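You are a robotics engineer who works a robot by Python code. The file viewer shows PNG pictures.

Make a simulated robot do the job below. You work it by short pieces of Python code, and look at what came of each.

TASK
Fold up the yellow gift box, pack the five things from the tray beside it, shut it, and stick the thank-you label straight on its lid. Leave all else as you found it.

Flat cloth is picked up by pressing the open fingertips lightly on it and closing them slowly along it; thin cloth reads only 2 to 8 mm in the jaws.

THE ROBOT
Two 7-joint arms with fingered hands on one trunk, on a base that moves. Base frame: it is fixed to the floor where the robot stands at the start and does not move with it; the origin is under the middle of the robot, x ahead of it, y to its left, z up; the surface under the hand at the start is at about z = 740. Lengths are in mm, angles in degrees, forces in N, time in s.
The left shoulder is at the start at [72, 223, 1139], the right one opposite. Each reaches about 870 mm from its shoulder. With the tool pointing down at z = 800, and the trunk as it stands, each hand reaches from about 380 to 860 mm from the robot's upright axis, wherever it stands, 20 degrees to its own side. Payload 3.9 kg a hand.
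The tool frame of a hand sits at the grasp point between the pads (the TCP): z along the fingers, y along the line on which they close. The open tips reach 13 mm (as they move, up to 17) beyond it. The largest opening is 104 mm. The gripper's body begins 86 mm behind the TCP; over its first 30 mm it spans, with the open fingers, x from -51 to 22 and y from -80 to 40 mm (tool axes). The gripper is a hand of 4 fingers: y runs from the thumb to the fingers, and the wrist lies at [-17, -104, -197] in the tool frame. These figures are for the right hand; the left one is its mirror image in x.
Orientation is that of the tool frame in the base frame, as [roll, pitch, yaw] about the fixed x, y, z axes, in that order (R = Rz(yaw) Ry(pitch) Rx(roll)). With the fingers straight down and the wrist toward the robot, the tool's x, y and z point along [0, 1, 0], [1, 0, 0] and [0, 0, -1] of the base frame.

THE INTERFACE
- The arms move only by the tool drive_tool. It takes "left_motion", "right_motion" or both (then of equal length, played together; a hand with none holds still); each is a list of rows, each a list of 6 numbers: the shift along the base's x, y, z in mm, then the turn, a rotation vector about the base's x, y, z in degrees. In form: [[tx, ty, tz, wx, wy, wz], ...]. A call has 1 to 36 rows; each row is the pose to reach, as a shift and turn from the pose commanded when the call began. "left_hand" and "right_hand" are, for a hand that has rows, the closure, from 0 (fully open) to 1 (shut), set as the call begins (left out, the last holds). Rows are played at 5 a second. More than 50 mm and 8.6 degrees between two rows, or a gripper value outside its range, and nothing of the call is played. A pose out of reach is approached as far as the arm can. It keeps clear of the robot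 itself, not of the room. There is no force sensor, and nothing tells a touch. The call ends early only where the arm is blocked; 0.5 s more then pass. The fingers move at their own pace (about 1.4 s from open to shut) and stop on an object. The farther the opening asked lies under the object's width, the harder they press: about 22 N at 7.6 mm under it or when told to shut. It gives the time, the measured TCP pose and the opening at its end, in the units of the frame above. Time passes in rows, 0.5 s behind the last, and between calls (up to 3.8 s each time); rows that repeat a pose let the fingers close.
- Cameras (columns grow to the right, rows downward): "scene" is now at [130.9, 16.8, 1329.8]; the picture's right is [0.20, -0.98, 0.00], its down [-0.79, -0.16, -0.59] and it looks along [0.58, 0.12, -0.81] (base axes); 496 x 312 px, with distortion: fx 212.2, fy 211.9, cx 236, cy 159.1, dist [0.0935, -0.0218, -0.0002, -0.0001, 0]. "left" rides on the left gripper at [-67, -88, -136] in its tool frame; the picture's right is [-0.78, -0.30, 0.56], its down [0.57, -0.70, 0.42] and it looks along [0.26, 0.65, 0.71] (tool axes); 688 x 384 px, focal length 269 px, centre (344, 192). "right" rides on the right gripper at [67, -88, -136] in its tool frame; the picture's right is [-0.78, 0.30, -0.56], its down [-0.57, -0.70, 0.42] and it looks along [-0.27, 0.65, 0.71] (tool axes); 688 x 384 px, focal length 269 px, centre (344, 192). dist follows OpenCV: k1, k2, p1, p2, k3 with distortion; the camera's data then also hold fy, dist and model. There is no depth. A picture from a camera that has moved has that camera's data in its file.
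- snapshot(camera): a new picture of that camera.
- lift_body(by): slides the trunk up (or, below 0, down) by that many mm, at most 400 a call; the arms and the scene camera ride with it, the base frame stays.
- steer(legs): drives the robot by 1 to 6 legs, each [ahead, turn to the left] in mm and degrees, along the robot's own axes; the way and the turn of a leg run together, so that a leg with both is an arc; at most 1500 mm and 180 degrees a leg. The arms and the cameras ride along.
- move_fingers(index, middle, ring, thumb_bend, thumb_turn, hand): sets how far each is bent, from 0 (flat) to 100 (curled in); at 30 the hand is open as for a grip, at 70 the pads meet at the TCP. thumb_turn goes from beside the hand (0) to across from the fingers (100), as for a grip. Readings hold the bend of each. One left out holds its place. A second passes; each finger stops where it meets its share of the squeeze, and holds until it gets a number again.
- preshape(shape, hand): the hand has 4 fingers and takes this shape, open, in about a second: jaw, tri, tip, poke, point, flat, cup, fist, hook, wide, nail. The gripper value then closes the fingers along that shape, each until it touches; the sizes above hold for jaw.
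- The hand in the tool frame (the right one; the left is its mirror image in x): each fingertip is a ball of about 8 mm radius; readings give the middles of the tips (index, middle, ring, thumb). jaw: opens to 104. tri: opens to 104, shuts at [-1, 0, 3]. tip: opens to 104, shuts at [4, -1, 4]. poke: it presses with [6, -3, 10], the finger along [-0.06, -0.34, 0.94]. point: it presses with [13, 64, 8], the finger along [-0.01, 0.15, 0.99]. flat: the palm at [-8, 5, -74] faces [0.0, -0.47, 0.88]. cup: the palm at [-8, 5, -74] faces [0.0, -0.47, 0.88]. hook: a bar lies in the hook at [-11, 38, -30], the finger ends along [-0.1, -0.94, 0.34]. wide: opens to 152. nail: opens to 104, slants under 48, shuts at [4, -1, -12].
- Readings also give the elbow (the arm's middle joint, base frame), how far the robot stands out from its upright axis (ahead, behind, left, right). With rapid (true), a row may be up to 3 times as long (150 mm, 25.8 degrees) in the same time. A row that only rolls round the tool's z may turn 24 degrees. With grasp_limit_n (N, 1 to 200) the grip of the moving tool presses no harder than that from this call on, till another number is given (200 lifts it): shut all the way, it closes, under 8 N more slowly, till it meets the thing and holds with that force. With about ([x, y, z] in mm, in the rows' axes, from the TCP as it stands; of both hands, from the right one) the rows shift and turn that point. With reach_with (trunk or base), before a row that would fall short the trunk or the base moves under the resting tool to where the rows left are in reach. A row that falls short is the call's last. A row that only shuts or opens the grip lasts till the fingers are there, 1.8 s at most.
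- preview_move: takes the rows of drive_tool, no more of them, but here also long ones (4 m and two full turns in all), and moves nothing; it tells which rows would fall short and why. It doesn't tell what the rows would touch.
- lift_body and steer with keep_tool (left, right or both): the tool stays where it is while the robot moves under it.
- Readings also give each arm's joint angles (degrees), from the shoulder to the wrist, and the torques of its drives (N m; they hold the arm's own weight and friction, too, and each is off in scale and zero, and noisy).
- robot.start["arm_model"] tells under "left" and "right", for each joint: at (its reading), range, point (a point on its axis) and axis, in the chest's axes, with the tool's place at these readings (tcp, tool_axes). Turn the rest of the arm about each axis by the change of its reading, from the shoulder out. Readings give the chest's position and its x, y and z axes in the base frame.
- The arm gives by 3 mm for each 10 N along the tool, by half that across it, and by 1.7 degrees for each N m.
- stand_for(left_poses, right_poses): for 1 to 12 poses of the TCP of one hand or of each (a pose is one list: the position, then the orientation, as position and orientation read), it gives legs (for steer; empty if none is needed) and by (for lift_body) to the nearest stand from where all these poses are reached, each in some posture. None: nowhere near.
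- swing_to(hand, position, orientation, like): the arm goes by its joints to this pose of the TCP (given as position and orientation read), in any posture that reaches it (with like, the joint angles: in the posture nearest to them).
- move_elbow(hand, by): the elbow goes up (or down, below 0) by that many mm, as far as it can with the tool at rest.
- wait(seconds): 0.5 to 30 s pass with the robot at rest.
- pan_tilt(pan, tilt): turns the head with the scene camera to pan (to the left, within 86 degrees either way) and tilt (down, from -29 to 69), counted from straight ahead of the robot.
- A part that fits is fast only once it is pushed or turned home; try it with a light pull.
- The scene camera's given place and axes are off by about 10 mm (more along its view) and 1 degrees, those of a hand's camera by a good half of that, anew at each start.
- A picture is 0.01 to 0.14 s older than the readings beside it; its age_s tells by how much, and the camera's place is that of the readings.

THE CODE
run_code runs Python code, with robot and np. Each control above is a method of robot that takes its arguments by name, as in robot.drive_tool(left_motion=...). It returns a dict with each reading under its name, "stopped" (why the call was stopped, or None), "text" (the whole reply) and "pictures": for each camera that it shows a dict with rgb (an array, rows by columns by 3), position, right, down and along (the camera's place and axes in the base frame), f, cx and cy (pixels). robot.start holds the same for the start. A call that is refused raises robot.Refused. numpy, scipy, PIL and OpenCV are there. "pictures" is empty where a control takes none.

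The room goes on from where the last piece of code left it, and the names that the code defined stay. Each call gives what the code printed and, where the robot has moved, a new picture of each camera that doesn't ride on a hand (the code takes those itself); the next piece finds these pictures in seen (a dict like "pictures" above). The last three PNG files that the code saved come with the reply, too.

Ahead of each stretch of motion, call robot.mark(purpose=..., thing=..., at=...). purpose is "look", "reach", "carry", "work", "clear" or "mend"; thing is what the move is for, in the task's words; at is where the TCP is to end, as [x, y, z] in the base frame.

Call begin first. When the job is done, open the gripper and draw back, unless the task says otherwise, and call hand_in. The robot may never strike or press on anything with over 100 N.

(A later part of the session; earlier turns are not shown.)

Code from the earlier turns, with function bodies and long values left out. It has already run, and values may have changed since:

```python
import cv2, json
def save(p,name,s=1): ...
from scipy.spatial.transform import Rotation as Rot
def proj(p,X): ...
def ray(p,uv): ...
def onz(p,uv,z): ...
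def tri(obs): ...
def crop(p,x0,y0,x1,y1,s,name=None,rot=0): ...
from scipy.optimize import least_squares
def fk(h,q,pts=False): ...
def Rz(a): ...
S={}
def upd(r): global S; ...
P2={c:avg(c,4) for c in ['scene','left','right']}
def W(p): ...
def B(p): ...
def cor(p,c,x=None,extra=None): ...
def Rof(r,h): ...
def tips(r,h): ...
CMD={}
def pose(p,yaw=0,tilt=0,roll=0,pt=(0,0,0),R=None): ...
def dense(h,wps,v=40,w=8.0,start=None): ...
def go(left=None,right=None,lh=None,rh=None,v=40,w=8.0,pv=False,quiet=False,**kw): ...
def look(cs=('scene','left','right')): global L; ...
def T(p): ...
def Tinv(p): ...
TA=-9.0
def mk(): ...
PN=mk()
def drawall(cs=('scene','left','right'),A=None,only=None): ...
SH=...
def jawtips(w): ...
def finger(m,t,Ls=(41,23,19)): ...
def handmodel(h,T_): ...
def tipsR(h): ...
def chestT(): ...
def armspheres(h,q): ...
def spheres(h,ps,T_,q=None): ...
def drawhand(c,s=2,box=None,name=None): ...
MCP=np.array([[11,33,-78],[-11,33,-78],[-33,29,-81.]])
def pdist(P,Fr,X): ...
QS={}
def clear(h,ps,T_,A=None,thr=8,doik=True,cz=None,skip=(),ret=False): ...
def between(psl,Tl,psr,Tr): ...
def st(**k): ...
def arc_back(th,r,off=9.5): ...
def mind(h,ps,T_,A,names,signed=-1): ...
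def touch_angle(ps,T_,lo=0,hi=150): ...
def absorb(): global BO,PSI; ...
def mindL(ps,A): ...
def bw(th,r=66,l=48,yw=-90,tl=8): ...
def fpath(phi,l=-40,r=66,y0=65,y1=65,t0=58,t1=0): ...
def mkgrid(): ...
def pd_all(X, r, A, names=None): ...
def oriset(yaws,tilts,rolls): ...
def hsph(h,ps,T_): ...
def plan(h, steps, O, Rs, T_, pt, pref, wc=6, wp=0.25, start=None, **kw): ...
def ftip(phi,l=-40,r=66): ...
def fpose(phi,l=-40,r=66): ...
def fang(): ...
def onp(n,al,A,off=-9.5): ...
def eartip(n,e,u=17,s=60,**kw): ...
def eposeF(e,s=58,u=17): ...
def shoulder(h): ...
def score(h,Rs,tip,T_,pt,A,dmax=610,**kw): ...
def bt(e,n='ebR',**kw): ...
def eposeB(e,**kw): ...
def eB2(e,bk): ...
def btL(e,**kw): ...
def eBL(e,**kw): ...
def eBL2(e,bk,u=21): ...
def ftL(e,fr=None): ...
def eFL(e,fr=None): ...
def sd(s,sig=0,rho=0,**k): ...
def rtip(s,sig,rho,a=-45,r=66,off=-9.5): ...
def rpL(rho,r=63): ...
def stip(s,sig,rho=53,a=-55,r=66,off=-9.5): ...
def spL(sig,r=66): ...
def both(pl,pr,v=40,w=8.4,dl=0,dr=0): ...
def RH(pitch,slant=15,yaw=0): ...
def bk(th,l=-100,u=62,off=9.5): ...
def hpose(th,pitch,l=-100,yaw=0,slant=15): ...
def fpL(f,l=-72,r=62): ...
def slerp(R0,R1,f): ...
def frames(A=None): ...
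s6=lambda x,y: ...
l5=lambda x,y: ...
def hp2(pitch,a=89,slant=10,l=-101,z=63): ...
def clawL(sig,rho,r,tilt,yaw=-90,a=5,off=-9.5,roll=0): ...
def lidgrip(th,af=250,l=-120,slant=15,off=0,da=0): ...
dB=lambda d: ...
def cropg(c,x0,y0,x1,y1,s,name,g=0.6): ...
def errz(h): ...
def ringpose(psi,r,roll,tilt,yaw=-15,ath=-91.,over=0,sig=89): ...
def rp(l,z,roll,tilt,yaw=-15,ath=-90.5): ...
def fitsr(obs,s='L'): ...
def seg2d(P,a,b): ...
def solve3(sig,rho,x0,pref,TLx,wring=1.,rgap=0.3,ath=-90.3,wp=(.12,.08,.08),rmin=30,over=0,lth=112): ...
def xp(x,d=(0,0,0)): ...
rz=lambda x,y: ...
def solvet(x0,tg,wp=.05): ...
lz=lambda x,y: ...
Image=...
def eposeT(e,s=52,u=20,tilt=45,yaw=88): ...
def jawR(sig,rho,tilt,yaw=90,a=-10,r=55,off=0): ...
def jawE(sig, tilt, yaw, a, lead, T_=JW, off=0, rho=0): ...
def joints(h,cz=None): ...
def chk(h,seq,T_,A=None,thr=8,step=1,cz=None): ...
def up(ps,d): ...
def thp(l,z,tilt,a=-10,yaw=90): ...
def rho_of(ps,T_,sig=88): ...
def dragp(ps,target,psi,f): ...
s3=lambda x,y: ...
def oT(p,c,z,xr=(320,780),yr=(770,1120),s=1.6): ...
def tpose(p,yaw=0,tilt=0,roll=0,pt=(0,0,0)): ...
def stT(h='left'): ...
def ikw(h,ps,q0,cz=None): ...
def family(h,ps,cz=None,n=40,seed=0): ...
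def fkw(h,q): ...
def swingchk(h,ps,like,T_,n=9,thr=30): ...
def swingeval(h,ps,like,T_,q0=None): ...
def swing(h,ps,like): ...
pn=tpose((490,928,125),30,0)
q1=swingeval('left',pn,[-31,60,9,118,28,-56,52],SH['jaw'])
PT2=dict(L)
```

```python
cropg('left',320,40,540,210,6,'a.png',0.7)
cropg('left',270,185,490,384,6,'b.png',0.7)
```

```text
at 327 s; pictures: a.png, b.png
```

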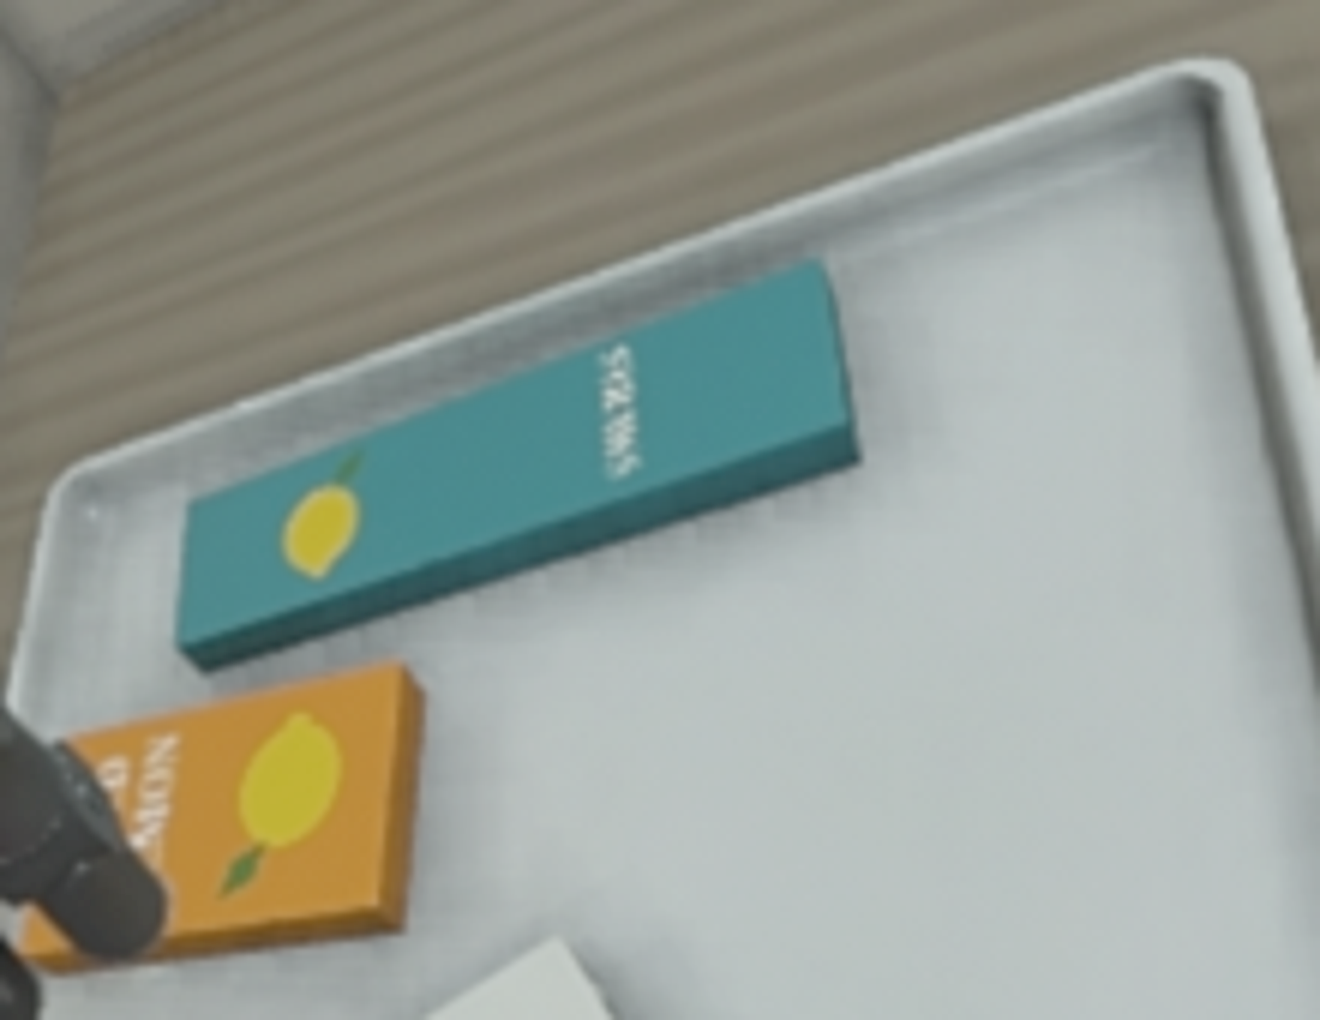

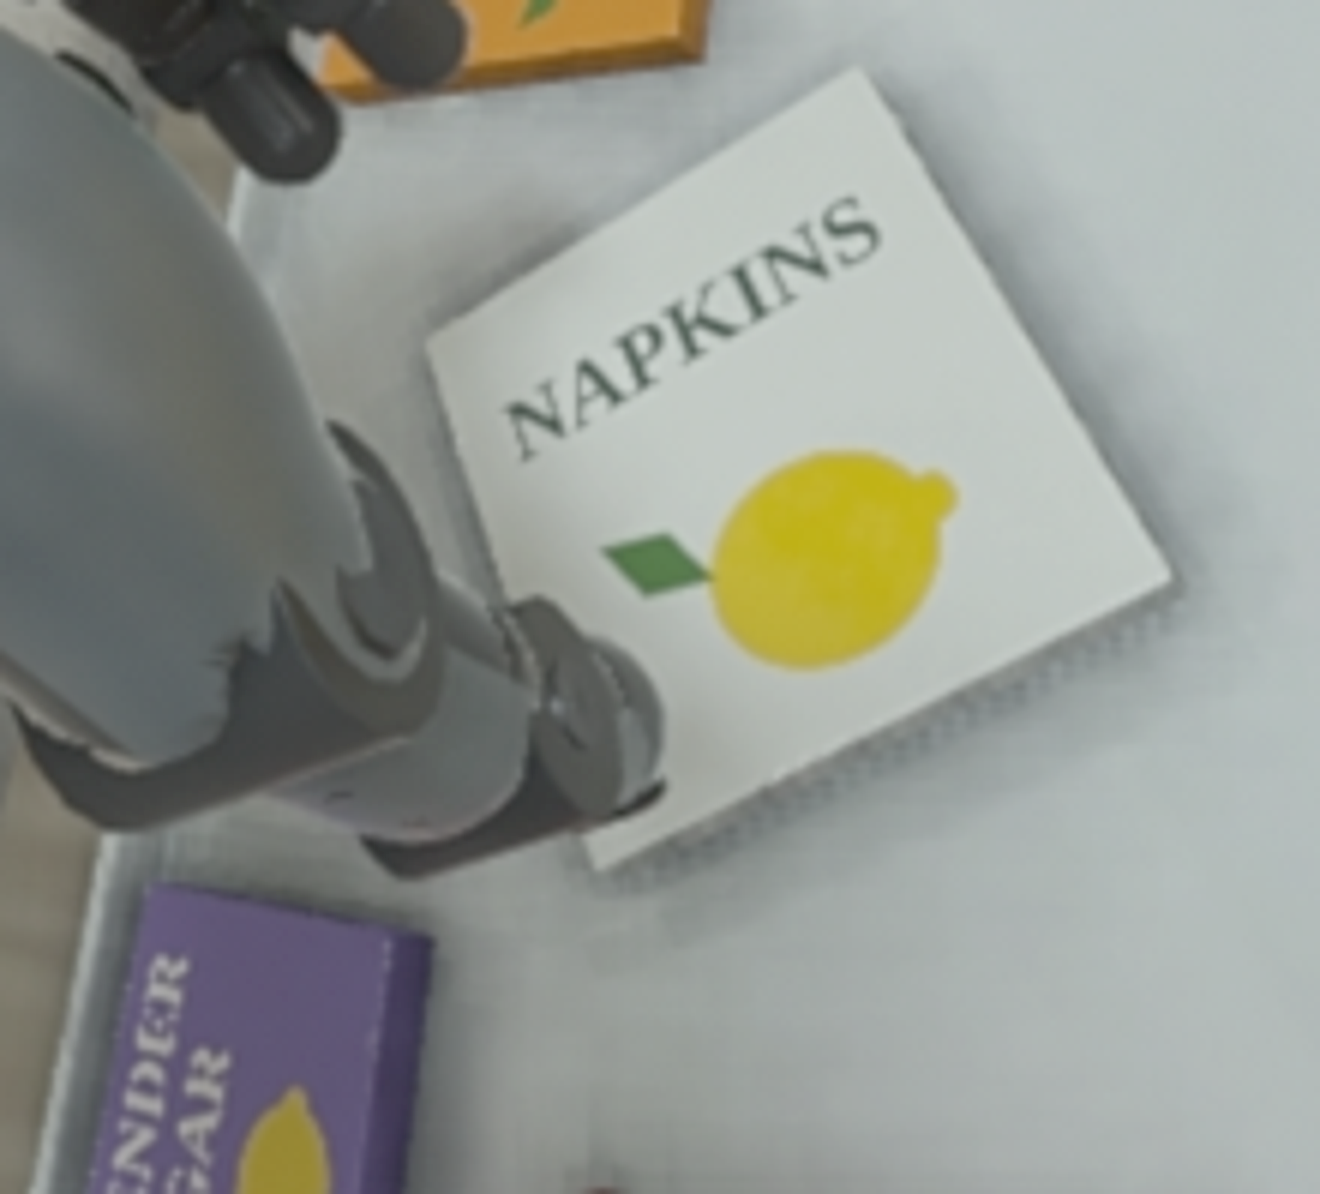

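```python
def CP(P,c,x0,y0,s):
    q=cor(P[c],c); return lambda x,y:(q,np.array([x0+x/s,y0+y/s]),1.0 if c!='scene' else 0.6)
ca=CP(PT2,'left',320,40,6); cb=CP(PT2,'left',270,185,6); cs=CP(PT2,'scene',80,100,6); cp=CP(P2,'scene',0,80,6)
IOBS={'teal':[(ca(190,503),1,1,1),(ca(820,258),1,-1,1),(ca(851,420),-1,-1,1),(ca(177,645),-1,1,1),(ca(205,673),-1,1,0),(ca(861,460),-1,-1,0),(cs(688,294),1,1,1),(cs(851,362),1,-1,1),(cs(820,401),-1,-1,1),(cs(651,327),-1,1,1),(cp(790,211),1,1,1),(cp(988,256),1,-1,1),(cp(963,295),-1,-1,1),(cp(757,253),-1,1,1)],
'orange':[(ca(401,660),1,-1,1),(ca(426,690),1,-1,0),(ca(379,906),-1,-1,1),(ca(403,931),-1,-1,0),(ca(20,955),-1,1,1),(ca(45,973),-1,1,0),(cs(693,374),1,-1,1),(cs(641,424),-1,-1,1),(cp(692,261),1,1,1),(cp(819,296),1,-1,1),(cp(770,353),-1,-1,1),(cp(645,313),-1,1,1)],
'napkins':[(cb(858,66),1,-1,1),(cb(427,343),1,1,1),(cb(1172,575),-1,-1,1),(cb(597,872),-1,1,1),(cs(668,457),1,-1,1),(cs(634,582),-1,-1,1),(cs(472,573),-1,1,1),(cp(634,398),1,1,1),(cp(802,383),1,-1,1),(cp(791,511),-1,-1,1),(cp(605,531),-1,1,1)],
'purple':[(cb(148,884),1,1,1),(cb(391,931),1,-1,1),(cb(434,936),1,-1,0),(cp(445,510),1,1,1),(cp(535,536),1,-1,1),(cp(322,622),-1,1,1),(cs(410,563),1,-1,1)],
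'pink':[(cs(413,624),1,1,1),(cs(537,690),1,-1,1),(cs(472,770),-1,-1,1),(cs(343,692),-1,1,1),(cp(548,591),1,1,1),(cp(708,627),1,-1,1),(cp(648,718),-1,-1,1),(cp(485,678),-1,1,1)]}
IT={'teal':[691,942,3.7,45,153,13],'orange':[617,1003,0,54,90,13],'napkins':[506,939,30,98,98,10],'purple':[381,1024,0,90,62,12],'pink':[372,910,3,61,100,10]}
def icorner(x,sx,sy,t,z0): 
    return Tinv(np.array([x[0],x[1],739+z0+t*x[5]])+Rz(x[2])@np.array([sx*x[3]/2,sy*x[4]/2,0]))
def fititems(names,z0=None,pri=0.02):
    x0=np.concatenate([IT[n] for n in names]+[[2.]])
    def f(x):
        z=x[-1] if z0 is None else z0; out=[]
        for i,n in enumerate(names):
            for (q,uv,w),sx,sy,t in IOBS[n]: out.append((proj(q,icorner(x[6*i:6*i+6],sx,sy,t,z))[0]-uv)*w)
        return np.r_[np.concatenate(out),(x-x0)*pri]
    s=least_squares(f,x0)
    for i,n in enumerate(names): IT[n]=list(s.x[6*i:6*i+6]); print(n,np.round(IT[n],1))
    print('z0',s.x[-1].round(1),'rms',np.sqrt(np.mean(s.fun**2)).round(2),'max',np.abs(s.fun).max().round(1)); return s
s=fititems(list(IT))
s=fititems(list(IT),z0=2)
q=cor(PT2['left'],'left')
for nm,uv in(('rim far-right',[(1225,58)]),('rim far',[(640,250),(300,378)]),('floor line far',[(1000,200),(860,250)])):
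    for z in(741,755,760,765): print(nm,z,T(onz(q,np.array([[320+x/6,40+y/6] for x,y in uv]),z)).round().tolist())
print('rim corner',[ (T(X).round(),e) for X,e in[tri([(q,np.array([320+1222/6,40+68/6])),(cs(0,0)[0],cs(940,390)[1]),(cp(0,0)[0],cp(1084,264)[1])]),tri([(q,np.array([320+62/6,40+482/6])),(cs(0,0)[0],cs(664,256)[1]),(cp(0,0)[0],cp(756,176)[1])])]])
```

```text
teal [691.  942.5   3.7  43.7 149.9  12.1]
orange [ 616.5 1002.7   -1.2   57.5   91.4   11.2]
napkins [506.5 939.5  28.9  99.   99.4  13.3]
purple [ 384.  1025.3   -0.    81.8   56.4   12.9]
pink [374.5 914.1   4.2  53.9  95.9   8.8]
z0 4.0 rms 0.21 max 0.7
teal [692.8 943.4   3.7  43.9 151.   12.3]
orange [ 617.8 1004.1   -1.2   57.9   92.    11.4]
napkins [506.5 939.5  28.9  99.   99.4  15.3]
purple [ 3.8410e+02  1.0268e+03 -1.0000e-01  8.1200e+01  5.6700e+01  1.3100e+01]
pink [374.8 915.    4.2  54.   96.    9.5]
z0 2.0 rms 0.21 max 0.7
rim far-right 741 [[749.0, 798.0, 741.0]]
rim far-right 755 [[733.0, 799.0, 755.0]]
rim far-right 760 [[727.0, 800.0, 760.0]]
rim far-right 765 [[721.0, 800.0, 765.0]]
rim far 741 [[755.0, 911.0, 741.0], [754.0, 1000.0, 741.0]]
rim far 755 [[738.0, 906.0, 755.0], [737.0, 991.0, 755.0]]
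rim far 760 [[733.0, 904.0, 760.0], [732.0, 987.0, 760.0]]
rim far 765 [[727.0, 902.0, 765.0], [726.0, 984.0, 765.0]]
floor line far 741 [[732.0, 838.0, 741.0], [731.0, 864.0, 741.0]]
floor line far 755 [[717.0, 837.0, 755.0], [716.0, 862.0, 755.0]]
floor line far 760 [[711.0, 837.0, 760.0], [711.0, 861.0, 760.0]]
floor line far 765 [[706.0, 836.0, 765.0], [705.0, 860.0, 765.0]]
rim corner [(array([728., 800., 757.]), [0.49260710091607296, 0.7310040454932966, 1.063316087243298]), (array([ 735., 1066.,  752.]), [0.5793754944717191, 0.6901857991847139, 0.537258088837466])]
at 327 s; pictures: none, as the robot has not moved
```

```python
cropg('left',255,125,395,335,6,'a.png',0.45)
q=cor(L['left'],'left'); p0=np.array(S['left_position']); R0=Rof(S,'left')
def inplane(uv,x):
    v=ray(q,np.array(uv,float))[0]@R0; o=(q['position']-p0)@R0; return (o+v*(x-o[0])/v[0]).round(1)
for uv in[(678,381),(652,348),(615,312)]: print(inplane(np.array(uv)/2,-11.5))
print(S['left_fingertips']); print(proj(q,tips(S,'left')).round(1)); print(np.round(finger(MCP[0],np.array([11,41.7,3.8]))))
```

```text
[-11.5  45.4   6.7]
[-11.5  56.4  -5.6]
[-11.5  62.3 -26. ]
[[-11.0, 41.7, 3.8], [11.2, 41.4, 4.4], [33.0, 43.5, -0.6], [-0.1, -43.6, 3.0]]
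[[337.7 192.6]
 [316.9 209.1]
 [292.3 219.8]
 [364.6 306.5]]
[[ 11.  33. -78.]
 [ 11.  52. -37.]
 [ 11.  50. -13.]
 [ 11.  42.   4.]]
at 327 s; pictures: a.png
```

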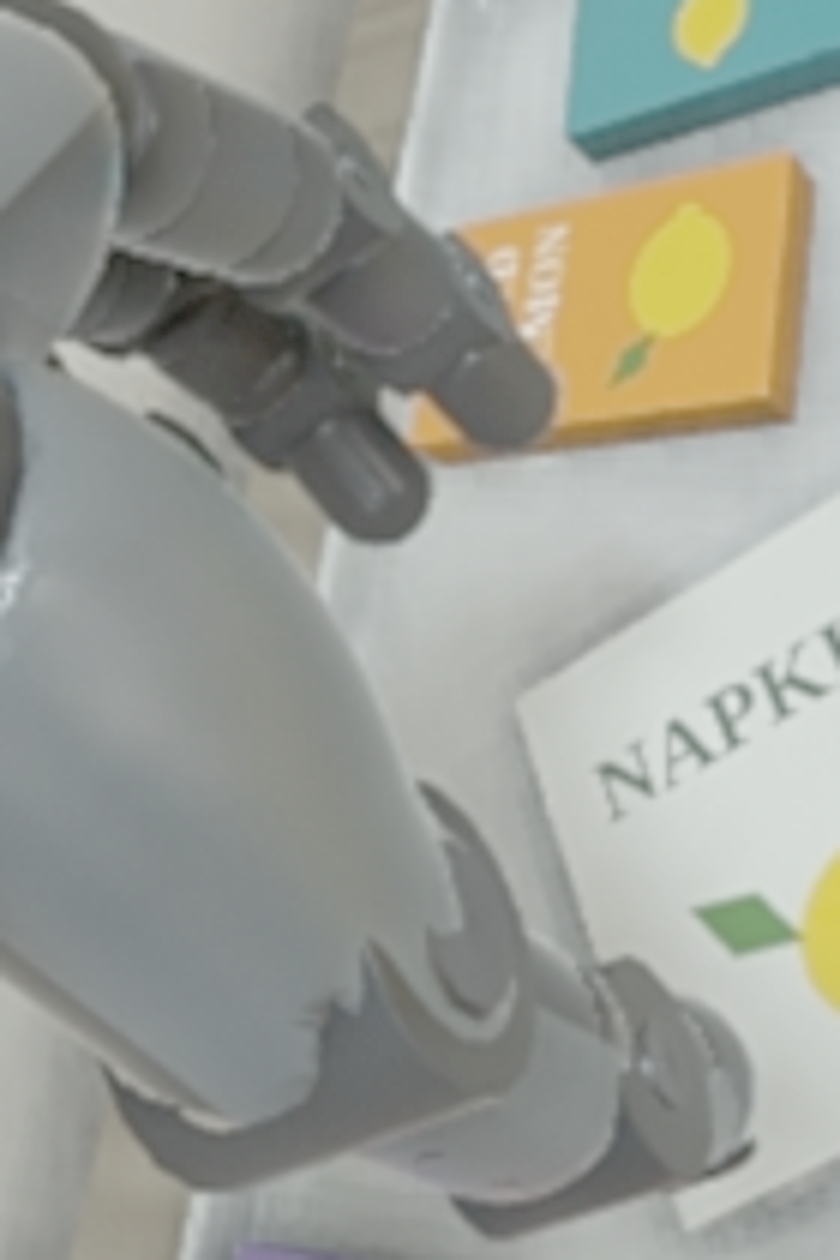

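```python
r=upd(robot.preshape(shape='wide',hand='left'))
x=IT['napkins']; g=tpose((x[0],x[1],15),x[2],1.2)
robot.mark(purpose='reach',thing='napkins',at=[float(v) for v in g[0]])
go(left=[tpose((x[0]-2,x[1]-1,60),x[2],1.2),(*tpose((x[0],x[1],28),x[2],1.2),32),(*g,13)],lh=0.2,v=35,quiet=True); stT(); print(S['left_fingertips'])
look(()); PT3=dict(L); save(L['left'],'left.png',2)
```

```text
left T [507.6 938.6  15.2] err [ 1.1 -0.9  0.2] w 123.2 wide [26.0, 25.0, 24.0, 0.0, 97.0] 
 q [-21.9, 49.7, -4.3, 101.3, 17.0, -44.2, 50.1] elbow [ 69. 856. 299.] 
 tips [[573.1, 959.5, 19.0], [562.2, 982.0, 16.8], [549.0, 1003.7, 21.0], [446.7, 903.9, 18.0]] 
 tq [3.39, 10.79, 8.24, 5.73, -1.0, 0.34, -0.04]
[[-13.4, 67.5, -2.4], [11.5, 68.8, -0.2], [36.9, 67.9, -4.4], [-0.8, -70.0, -4.3]]
at 330 s; pictures: scene, left.png
```

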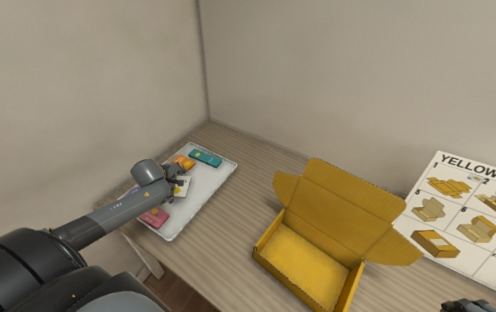

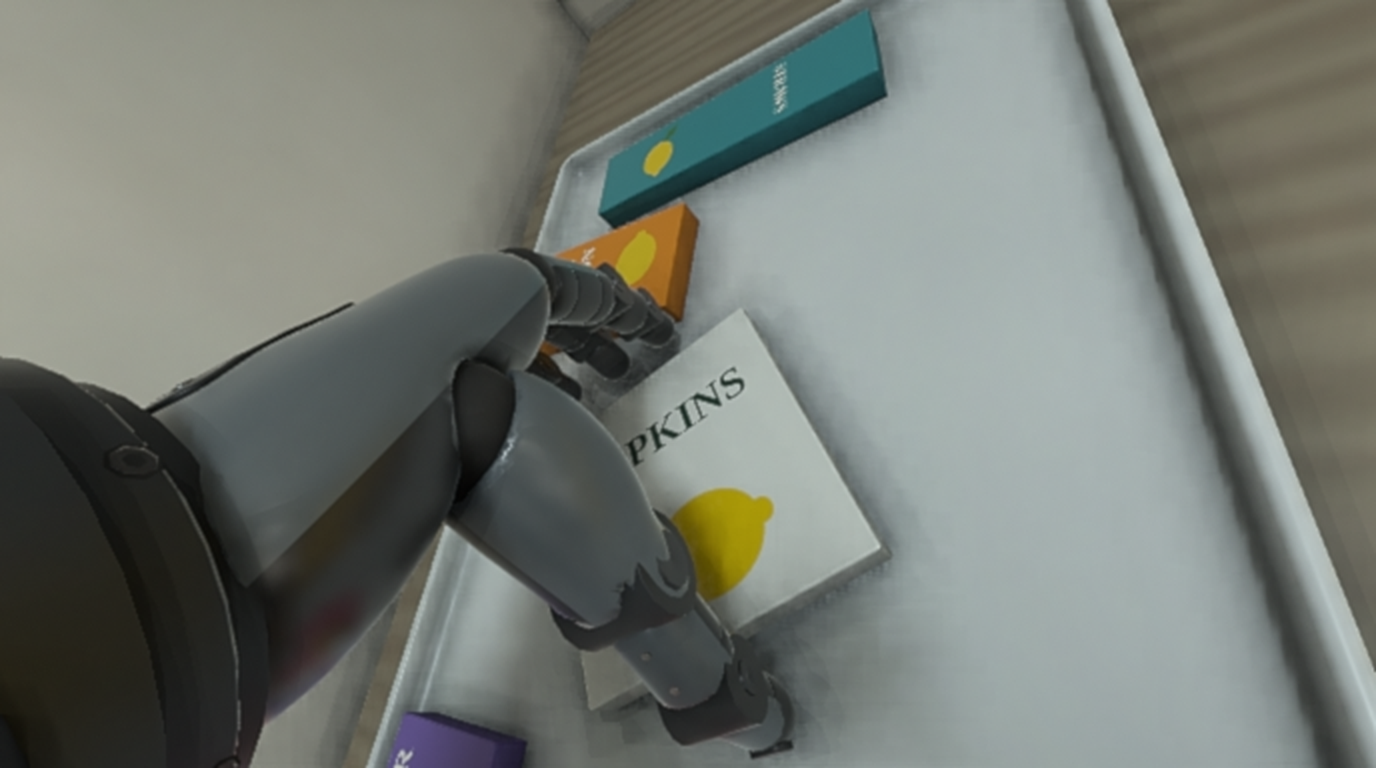

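```python
c3=CP(PT3,'left',0,0,2)
IOBS['napkins']+=[(c3(741,309),1,-1,1),(c3(884,547),-1,-1,1),(c3(889,557),-1,-1,0),(c3(589,709),-1,1,1)]
IOBS['teal']+=[(c3(867,11),1,-1,1),(c3(880,68),-1,-1,1),(c3(887,96),-1,-1,0),(c3(599,210),-1,1,1),(c3(614,227),-1,1,0),(c3(609,160),1,1,1)]
IOBS['orange']+=[(c3(683,204),1,-1,1),(c3(699,221),1,-1,0),(c3(682,320),-1,-1,0)]
IOBS['purple']+=[(c3(405,712),1,1,1),(c3(526,743),1,-1,0)]
s=fititems(list(IT)); Z0=s.x[-1]
def drawit(c='left',s=2,names=None,name=None,g=0.75,box=None):
    q=cor(L[c],c); im=np.array(Image.fromarray(L[c]['rgb']).resize((int(q['rgb'].shape[1]*s),int(q['rgb'].shape[0]*s)),Image.BICUBIC)); im=(255*(im/255.)**g).astype(np.uint8)
    for n in names or IT:
        uv=proj(q,np.array([icorner(IT[n],a,b,1,Z0) for a,b in((1,1),(1,-1),(-1,-1),(-1,1),(1,1))]))*s
        if np.abs(uv).max()<5000: cv2.polylines(im,[(uv*8).astype(np.int32)],False,(0,60,255),1,cv2.LINE_AA,3)
    if box: im=im[int(box[1]*s):int(box[3]*s),int(box[0]*s):int(box[2]*s)]
    save(im,name or c+'.png')
drawit()
```

```text
teal [688.  941.    3.4  42.2 148.8  12.9]
orange [ 614.3 1000.8   -1.2   56.6   90.3   12. ]
napkins [506.4 940.4  28.6 100.1 100.5   9.3]
purple [ 3.8350e+02  1.0238e+03 -4.0000e-01  8.1600e+01  5.5800e+01  1.2500e+01]
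pink [374.6 914.3   4.2  53.9  95.9   6.1]
z0 6.3 rms 0.4 max 1.8
at 330 s; pictures: left.png
```

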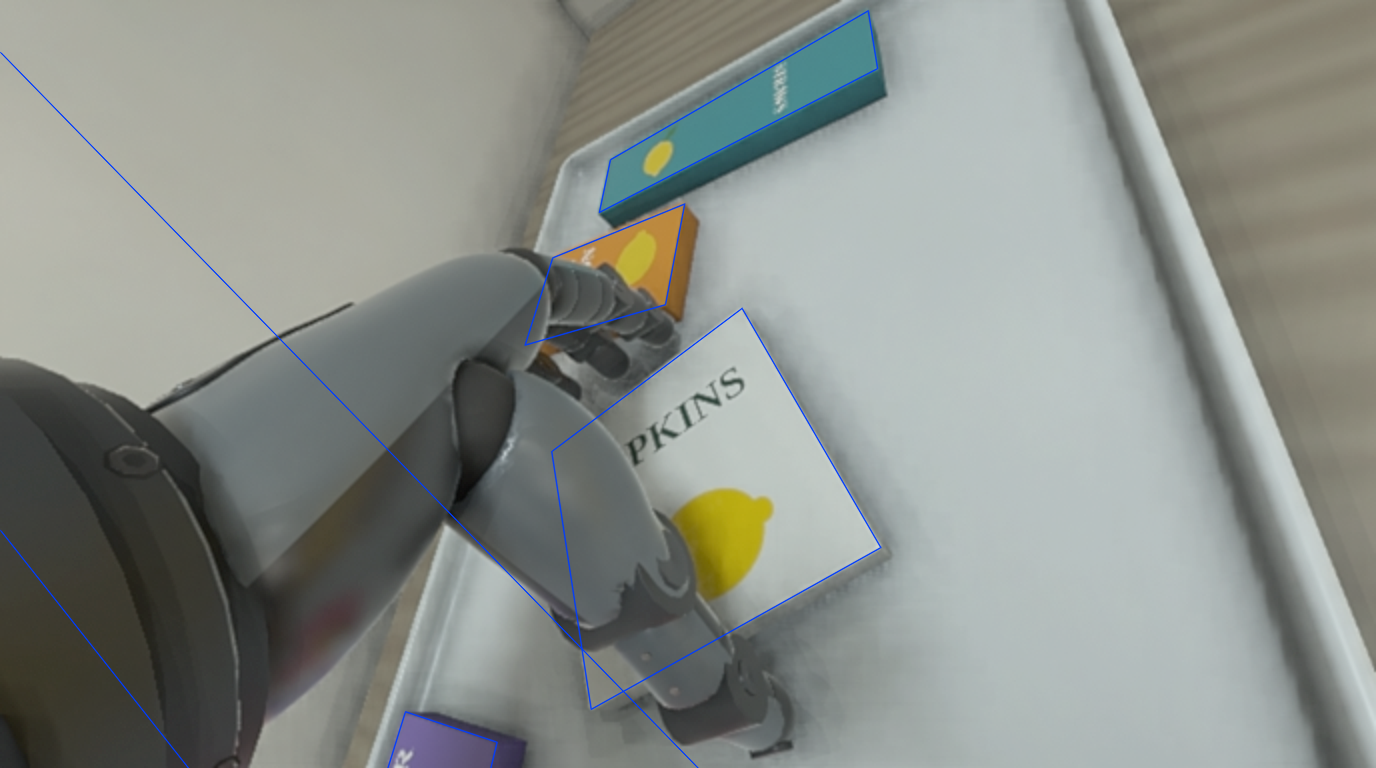

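```python
def grip(h,val,**kw):
    r=upd(robot.drive_tool(**{h+'_motion':[[0,0,0,0,0,0]],h+'_hand':val},**kw)); return r
def upT(ps,d): return (ps[0]+Rz(TA)@np.array(d,float),ps[1])
grip('left',1.0,grasp_limit_n=12); stT()
g=CMD['left']
robot.mark(purpose='carry',thing='napkins',at=[float(v) for v in W((-2,45,12))])
go(left=[upT(g,(0,0,8)),upT(g,(-1,-2,24)),upT(g,(-4,-12,55))],v=40,quiet=True); stT()
look(()); save(L['left'],'left.png',2)
```

```text
left T [508.1 938.8  16.5] err [ 1.6 -0.6  1.5] w 99.6 wide [32.0, 34.0, 34.0, 28.0, 97.0] 
 q [-22.0, 49.6, -4.2, 101.4, 16.6, -44.1, 50.2] elbow [ 69. 856. 299.] 
 tips [[563.3, 955.8, 13.8], [551.0, 974.6, 15.0], [538.4, 994.1, 18.2], [453.0, 908.6, 14.6]] 
 tq [1.89, 9.87, 6.54, 4.67, -0.56, 0.05, -0.06]
left T [501.8 928.2  70.4] err [-0.7  0.8  0.4] w 75.6 wide [41.0, 45.0, 40.0, 39.0, 98.0] 
 q [-26.5, 53.2, 1.1, 112.0, 20.5, -51.2, 51.0] elbow [ 55. 865. 317.] 
 tips [[546.4, 940.3, 67.4], [532.0, 957.7, 67.8], [524.9, 979.8, 71.0], [459.7, 905.3, 65.9]] 
 tq [3.64, 11.31, 8.1, 5.17, -0.91, 0.37, -0.16]
at 335 s; pictures: scene, left.png
```

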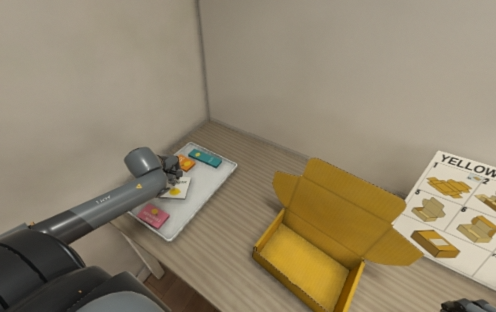

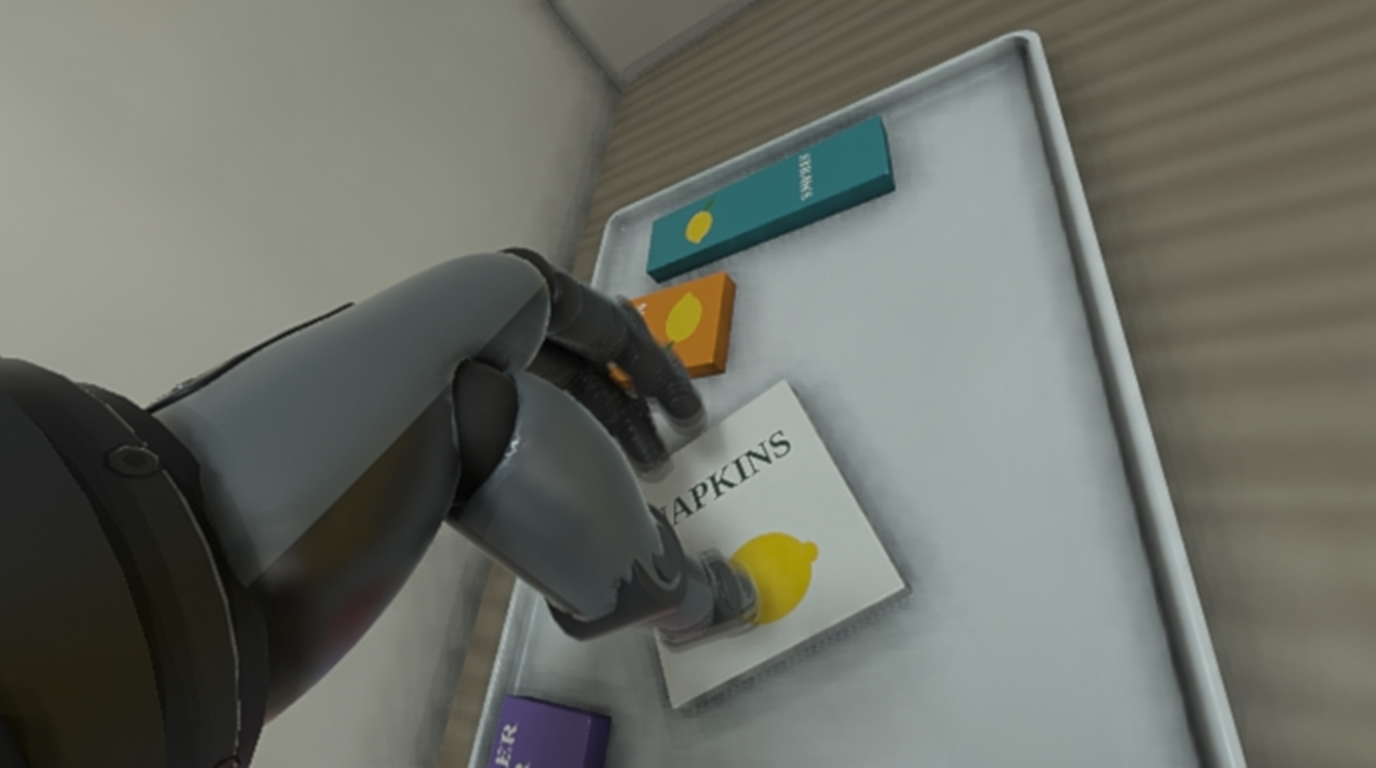

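```python
look(()); PT4=dict(L); c4=CP(PT4,'left',0,0,2)
cropg('left',310,175,470,365,6,'a.png',0.7)
drawit()
```

```text
at 335 s; pictures: a.png, left.png
```

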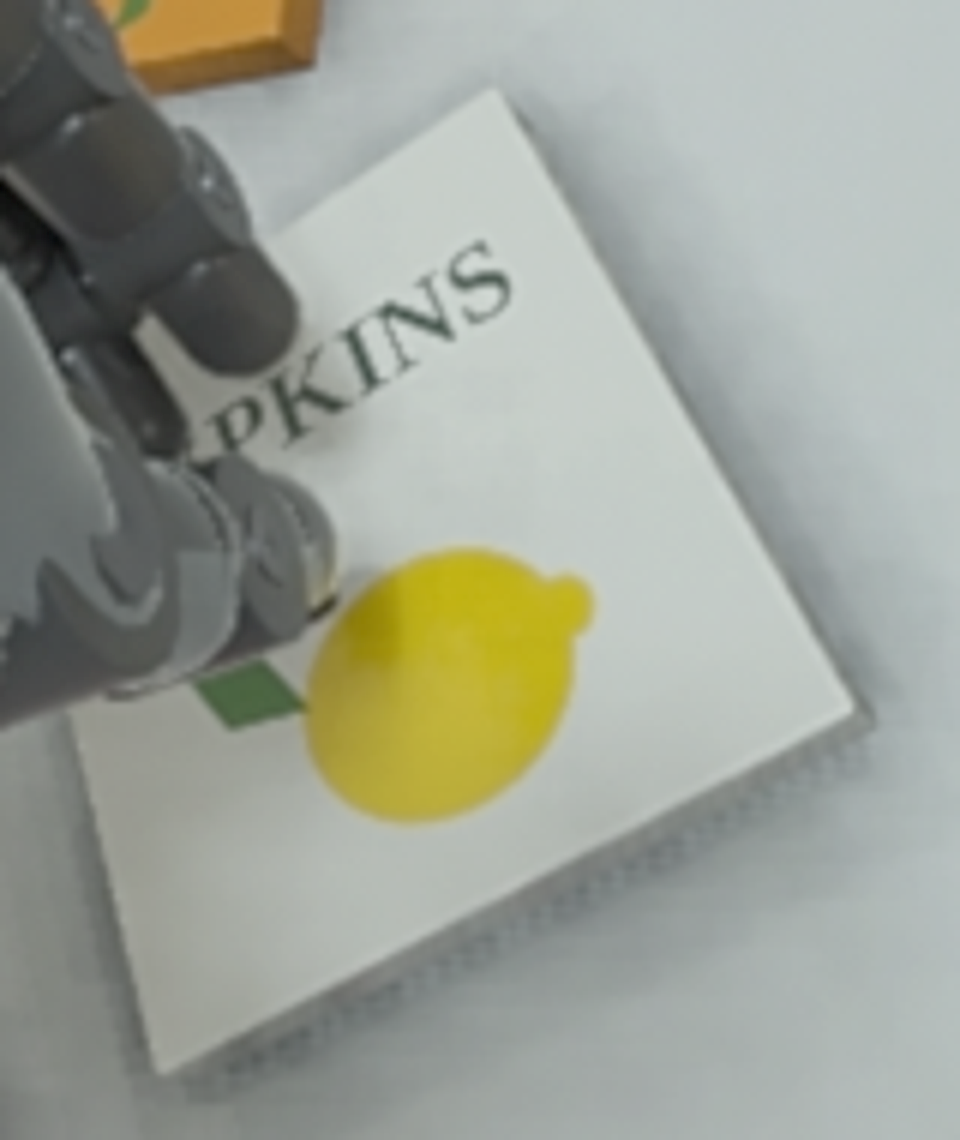

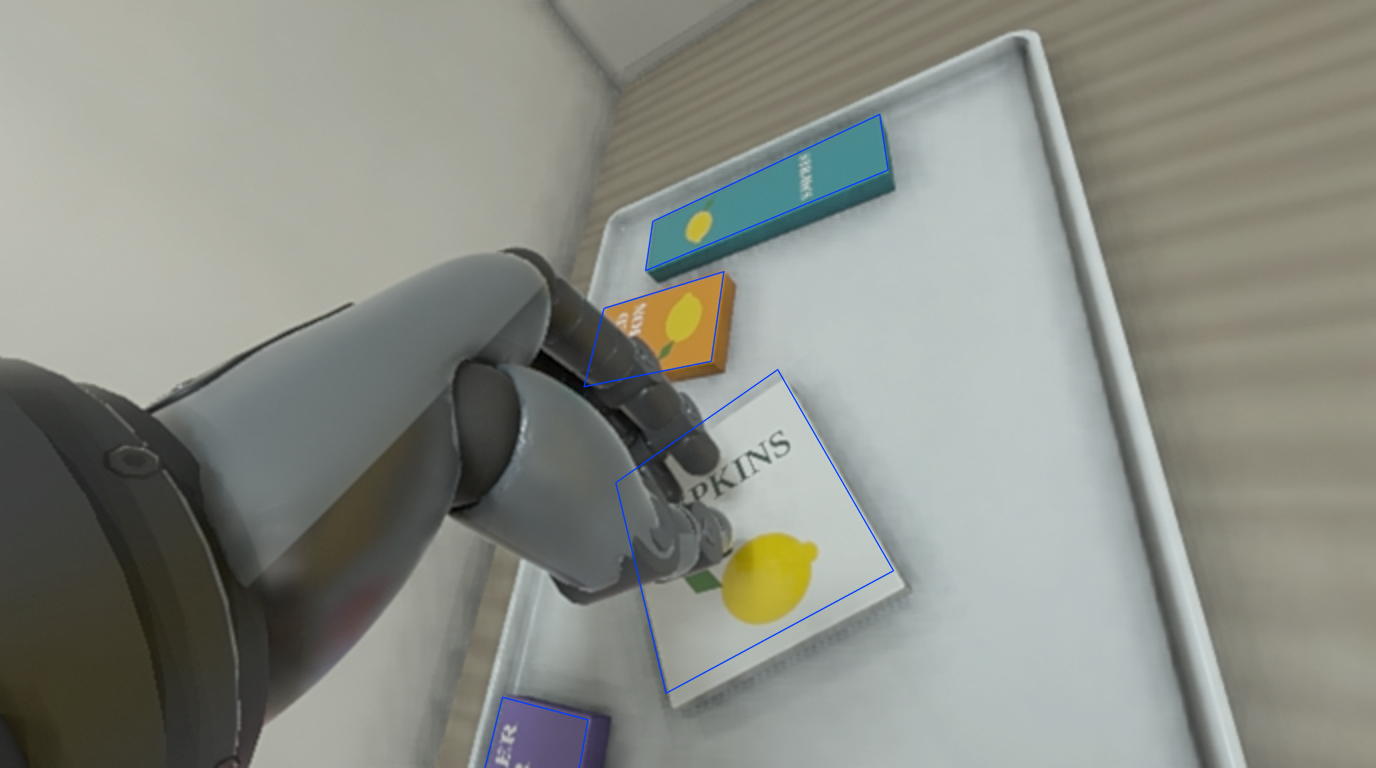

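```python
c4=CP(PT4,'left',310,175,6)
def refit(n,obs,free=(0,1,2),z0=None):
    x=np.array(IT[n],float); z=Z0 if z0 is None else z0; fr=list(free)
    def f(v):
        y=x.copy(); y[fr]=v; return np.concatenate([(proj(q,icorner(y,sx,sy,t,z))[0]-uv)*w for (q,uv,w),sx,sy,t in obs])
    s=least_squares(f,x[fr]); x[fr]=s.x; IT[n]=list(x); print(n,x.round(1),s.fun.round(1))
refit('napkins',[(c4(497,87),1,-1,1),(c4(853,710),-1,-1,1),(c4(876,726),-1,-1,0),(c4(163,1075),-1,1,1)],(0,1,2,5))
x=IT['napkins']; g=tpose((x[0],x[1],16),x[2],1.0)
robot.mark(purpose='mend',thing='napkins',at=[float(v) for v in g[0]])
c=CMD['left']; hi=tpose((x[0],x[1],52),x[2],1.0)
go(left=[(*hi,5),hi,(*tpose((x[0],x[1],28),x[2],1.0),14),(*g,12)],lh=0.25,v=35,quiet=True); stT()
grip('left',1.0,grasp_limit_n=200); stT()
```

```text
napkins [501.5 937.   28.5 100.1 100.5   7.4] [-0.   0.1  0.6  0.3 -0.3 -0.5 -0.5  0.1]
left T [501.7 937.6  15.7] err [ 0.2  0.6 -0.3] w 110.4 wide [27.0, 28.0, 27.0, 21.0, 97.0] 
 q [-23.1, 49.1, -3.5, 102.3, 17.0, -44.1, 49.1] elbow [ 66. 852. 298.] 
 tips [[562.0, 956.6, 15.0], [552.8, 977.4, 16.1], [541.4, 999.0, 18.8], [444.9, 906.8, 14.9]] 
 tq [3.31, 11.64, 8.08, 5.45, -0.84, 0.48, -0.15]
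left T [501.9 938.7  17.2] err [0.4 1.6 1.2] w 100.1 wide [34.0, 32.0, 35.0, 35.0, 97.0] 
 q [-23.2, 49.1, -3.4, 102.4, 16.7, -44.1, 49.1] elbow [ 63. 849. 297.] 
 tips [[556.1, 954.6, 14.9], [546.6, 975.6, 16.2], [533.2, 994.5, 18.0], [447.9, 908.3, 15.5]] 
 tq [2.01, 10.1, 6.56, 4.83, -0.61, 0.18, -0.1]
at 339 s; pictures: scene
```

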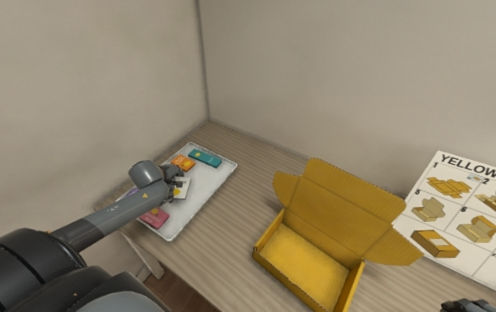

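```python
look(()); cropg('left',255,125,475,384,4.5,'a.png',0.55)
```

```text
at 339 s; pictures: a.png
```

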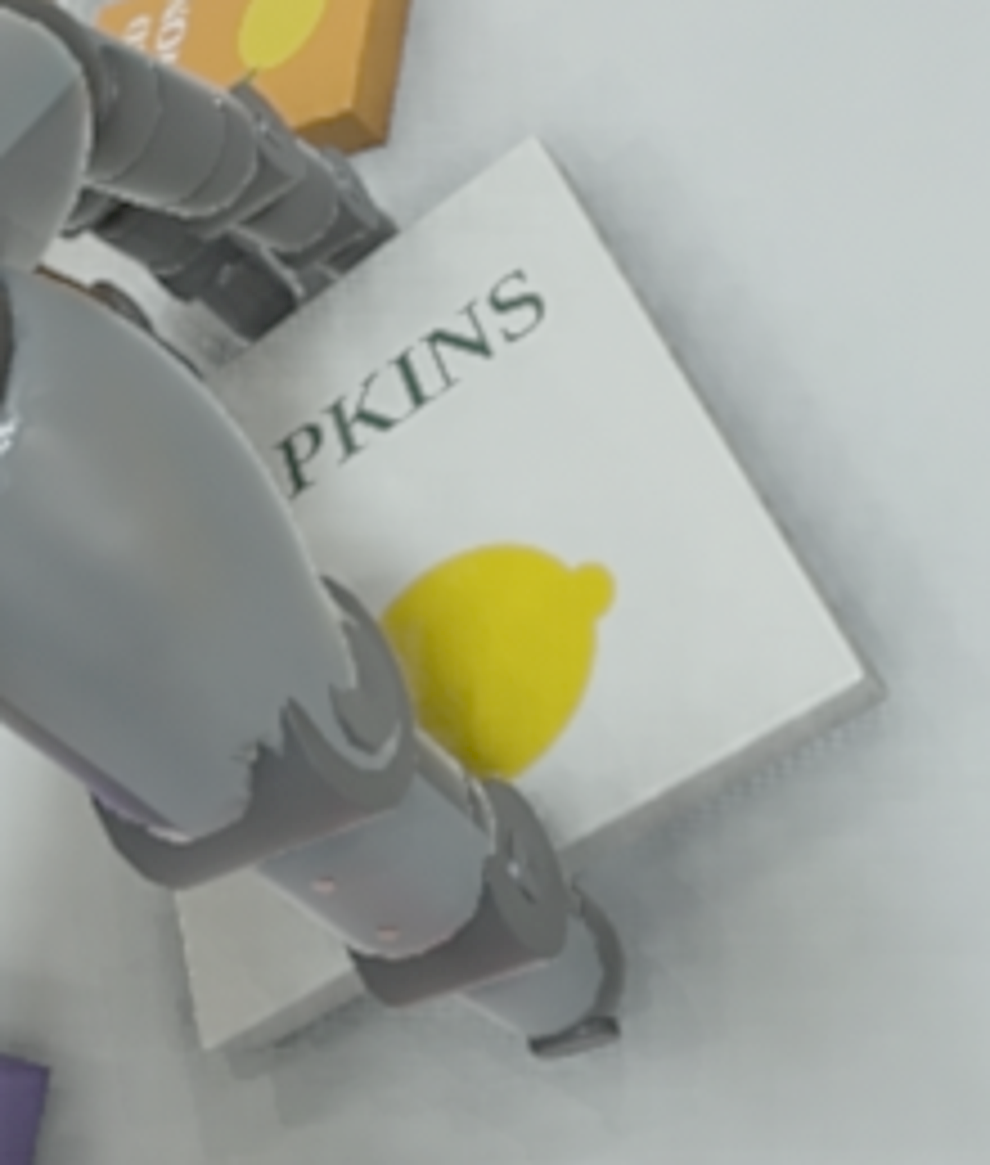

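```python
g=CMD['left']
robot.mark(purpose='carry',thing='napkins',at=[float(v) for v in W((-2,45,12))])
go(left=[upT(g,(0,0,2)),upT(g,(0,0,4)),upT(g,(0,0,7)),upT(g,(0,0,13)),upT(g,(-1,-2,25)),upT(g,(-3,-8,42))],v=40,quiet=True); stT()
look(()); save(L['left'],'left.png',2)
```

```text
left T [496.9 930.2  58.1] err [-1.6  1.1  0.1] w 92.2 wide [38.0, 38.0, 37.0, 32.0, 98.0] 
 q [-27.0, 53.0, 0.1, 110.4, 19.8, -48.8, 50.8] elbow [ 52. 865. 318.] 
 tips [[545.6, 944.1, 55.4], [535.7, 963.8, 55.7], [525.1, 984.4, 58.0], [443.7, 901.7, 55.9]] 
 tq [3.88, 11.38, 8.24, 5.14, -0.91, 0.34, -0.15]
at 340 s; pictures: scene, left.png
```

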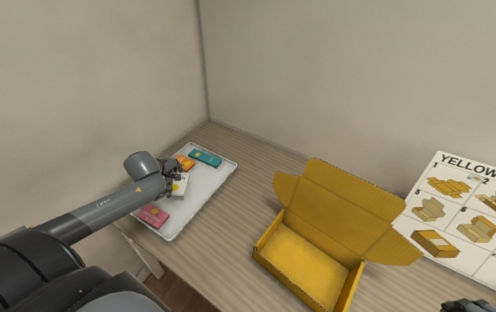

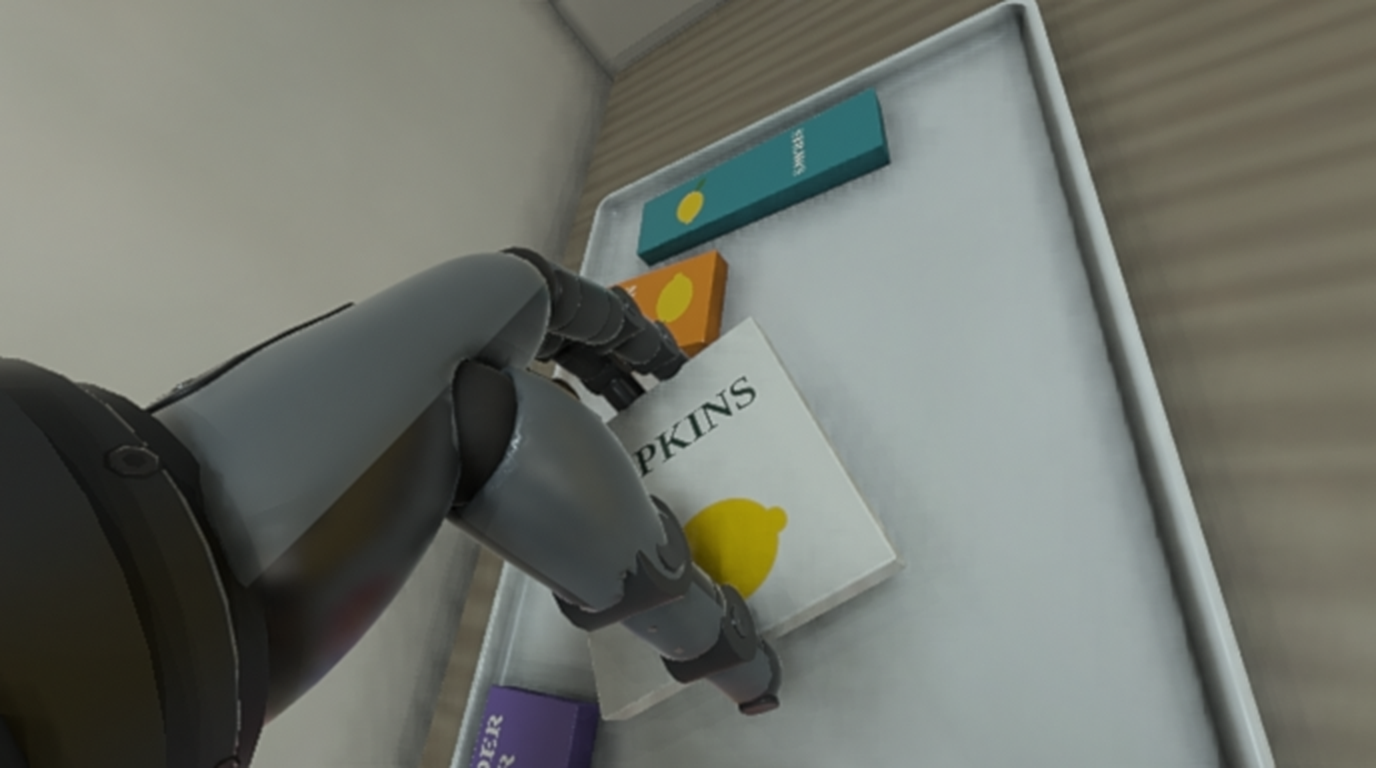

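```python
def inhand(n,obs,x0=(0,0,6,0,0,0),pri=(0.01,0.01,0.02,0.05,0.05,0.01)):
    # pose of the item's top-face centre in the tool frame; item axes: X=tool y, Y=tool x, Z=-tool z
    p0=np.array(S['left_position']); R0=Rof(S,'left'); M=np.array([[0,1,0],[1,0,0],[0,0,-1.]]); d=IT[n][3:6]
    def pts(x,c): return (np.array([[sx*d[0]/2,sy*d[1]/2,(t-1)*d[2]] for sx,sy,t in c])@Rot.from_rotvec(np.radians(x[3:])).as_matrix().T@M.T+x[:3])
    def f(x):
        X=pts(x,[o[1:] for o in obs])@R0.T+p0
        return np.r_[np.concatenate([(proj(o[0][0],P)[0]-o[0][1]) for o,P in zip(obs,X)]),(x-x0)*pri]
    s=least_squares(f,np.array(x0,float)); print(n,'in tool',s.x.round(1),s.fun[:-6].round(1))
    return pts(s.x,[(a,b,t) for t in(1,0) for a,b in((1,1),(1,-1),(-1,-1),(-1,1))])
c5=CP(L,'left',0,0,2); IT['napkins'][5]=9.
HC=inhand('napkins',[(c5(751,316),1,-1,1),(c5(896,557),-1,-1,1),(c5(903,567),-1,-1,0),(c5(603,719),-1,1,1)])
print(HC.round(1)); print(S['left_fingertips'])
TLl=np.array(S['left_fingertips'])*[-1,1,1]
def itemB(ps): return B(HC@ps[1].T+ps[0])
end=pose((0,44,14),0,0); print(itemB(end).round(1)); QS.clear(); print(clear('left',end,TLl,thr=16)); print(clear('left',pose((-2,44,14),0,0),SH['jaw'],thr=16))
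```

```text
napkins in tool [ 0.1 -2.6  2.4  0.7  0.7 -0.2] [-0.1  0.2 -0.4  0.7  0.7 -0.8 -0.2 -0.1]
[[ 50.1  47.6   2.5]
 [-50.4  47.2   3.7]
 [-49.9 -52.9   2.4]
 [ 50.6 -52.5   1.2]
 [ 50.3  47.5  11.5]
 [-50.3  47.1  12.7]
 [-49.8 -53.   11.4]
 [ 50.7 -52.6  10.2]]
[[-11.2, 49.3, 3.7], [10.9, 50.1, 3.4], [34.0, 50.8, 1.2], [0.6, -60.4, 0.9]]
[[ 47.6  94.1  11.5]
 [ 47.2  -6.4  10.3]
 [-52.9  -5.9  11.6]
 [-52.5  94.6  12.8]
 [ 47.5  94.3   2.5]
 [ 47.1  -6.3   1.3]
 [-53.   -5.8   2.6]
 [-52.6  94.7   3.8]]
ik0 el110 w-65 floor+indexT:-1 floor+middleT:-0 front+thumbT:11 front+thumbP:15 TABLE indexT:2
ik0 el110 w-65 floor+middleT:-1 floor+indexT:0 front+thumbT:9 front+thumbP:13 back+middleT:13 back+ringT:13 TABLE middleT:2
at 340 s; pictures: none, as the robot has not moved
```

```python
def chkitem(seq):
    F=frames(); m=(99,)
    for i,ps in enumerate(seq):
        X=itemB(ps); X=np.vstack([np.linspace(X[4+k],X[4+(k+1)%4],8) for k in range(4)]); X=np.c_[X,np.zeros(len(X))]
        for n in PN:
            if n=='floor': continue
            d=pdist(PN[n],F[n],X)[0].min()
            if d<m[0]: m=(round(d,1),n,i)
    print('item clearance',m)
w=[pose((-55,430,90),30),pose((-35,300,120),18),pose((-16,160,124),6),pose((-6,75,120),0),(*pose((-1,48,95),0),40),(*pose((0,44,55),0),40),(*pose((0,44,28),0),28),(*pose((0,44,15.5),0),7)]
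seq=dense('left',w,48,8.4); print(len(seq)); chk('left',seq[:-3],TLl,thr=10); chkitem(seq)
robot.mark(purpose='carry',thing='napkins',at=[float(v) for v in w[-1][0]])
go(left=w,v=48,w=8.4); look(()); drawall(('left',))
```

```text
16
item clearance (np.float64(13.8), 'brL', 10)
t 344.1 rows 16 chest z 1218.8
 left B=[ 0.1 43.  16.4] err=[ 0.1 -1.   0.9] rot=[ 0.1 -0.1  0.2] w=90.7 wide bend=[38.0, 38.0, 38.0, 32.0, 97.0]
   q=[4.9, 30.6, -56.5, 111.8, -11.5, -67.5, 60.9] tq=[5.56, 1.68, 3.67, 7.35, -0.79, 0.11, -0.05]
   tipsB=[[49.5, 31.9, 12.8], [50.2, 54.0, 13.1], [49.8, 77.4, 15.2], [-60.3, 41.6, 15.3]]
 right B=[ -29.1 -256.8  195.5] err=[ 6.6  0.8 -4.5] rot=[ 0.7 -0.1  0.1] w=72.4 jaw bend=[42.0, 42.0, 42.0, 43.0, 99.0]
   q=[-65.4, 93.5, 34.9, 144.0, 100.6, -14.3, -30.5] tq=[4.27, 1.96, 5.67, 0.82, -0.49, 0.9, -0.11]
   tipsB=[[-13.7, -214.3, 203.7], [4.7, -225.5, 203.6], [21.1, -239.7, 207.7], [-52.6, -292.3, 179.9]]
at 344 s; pictures: scene, left.png
```

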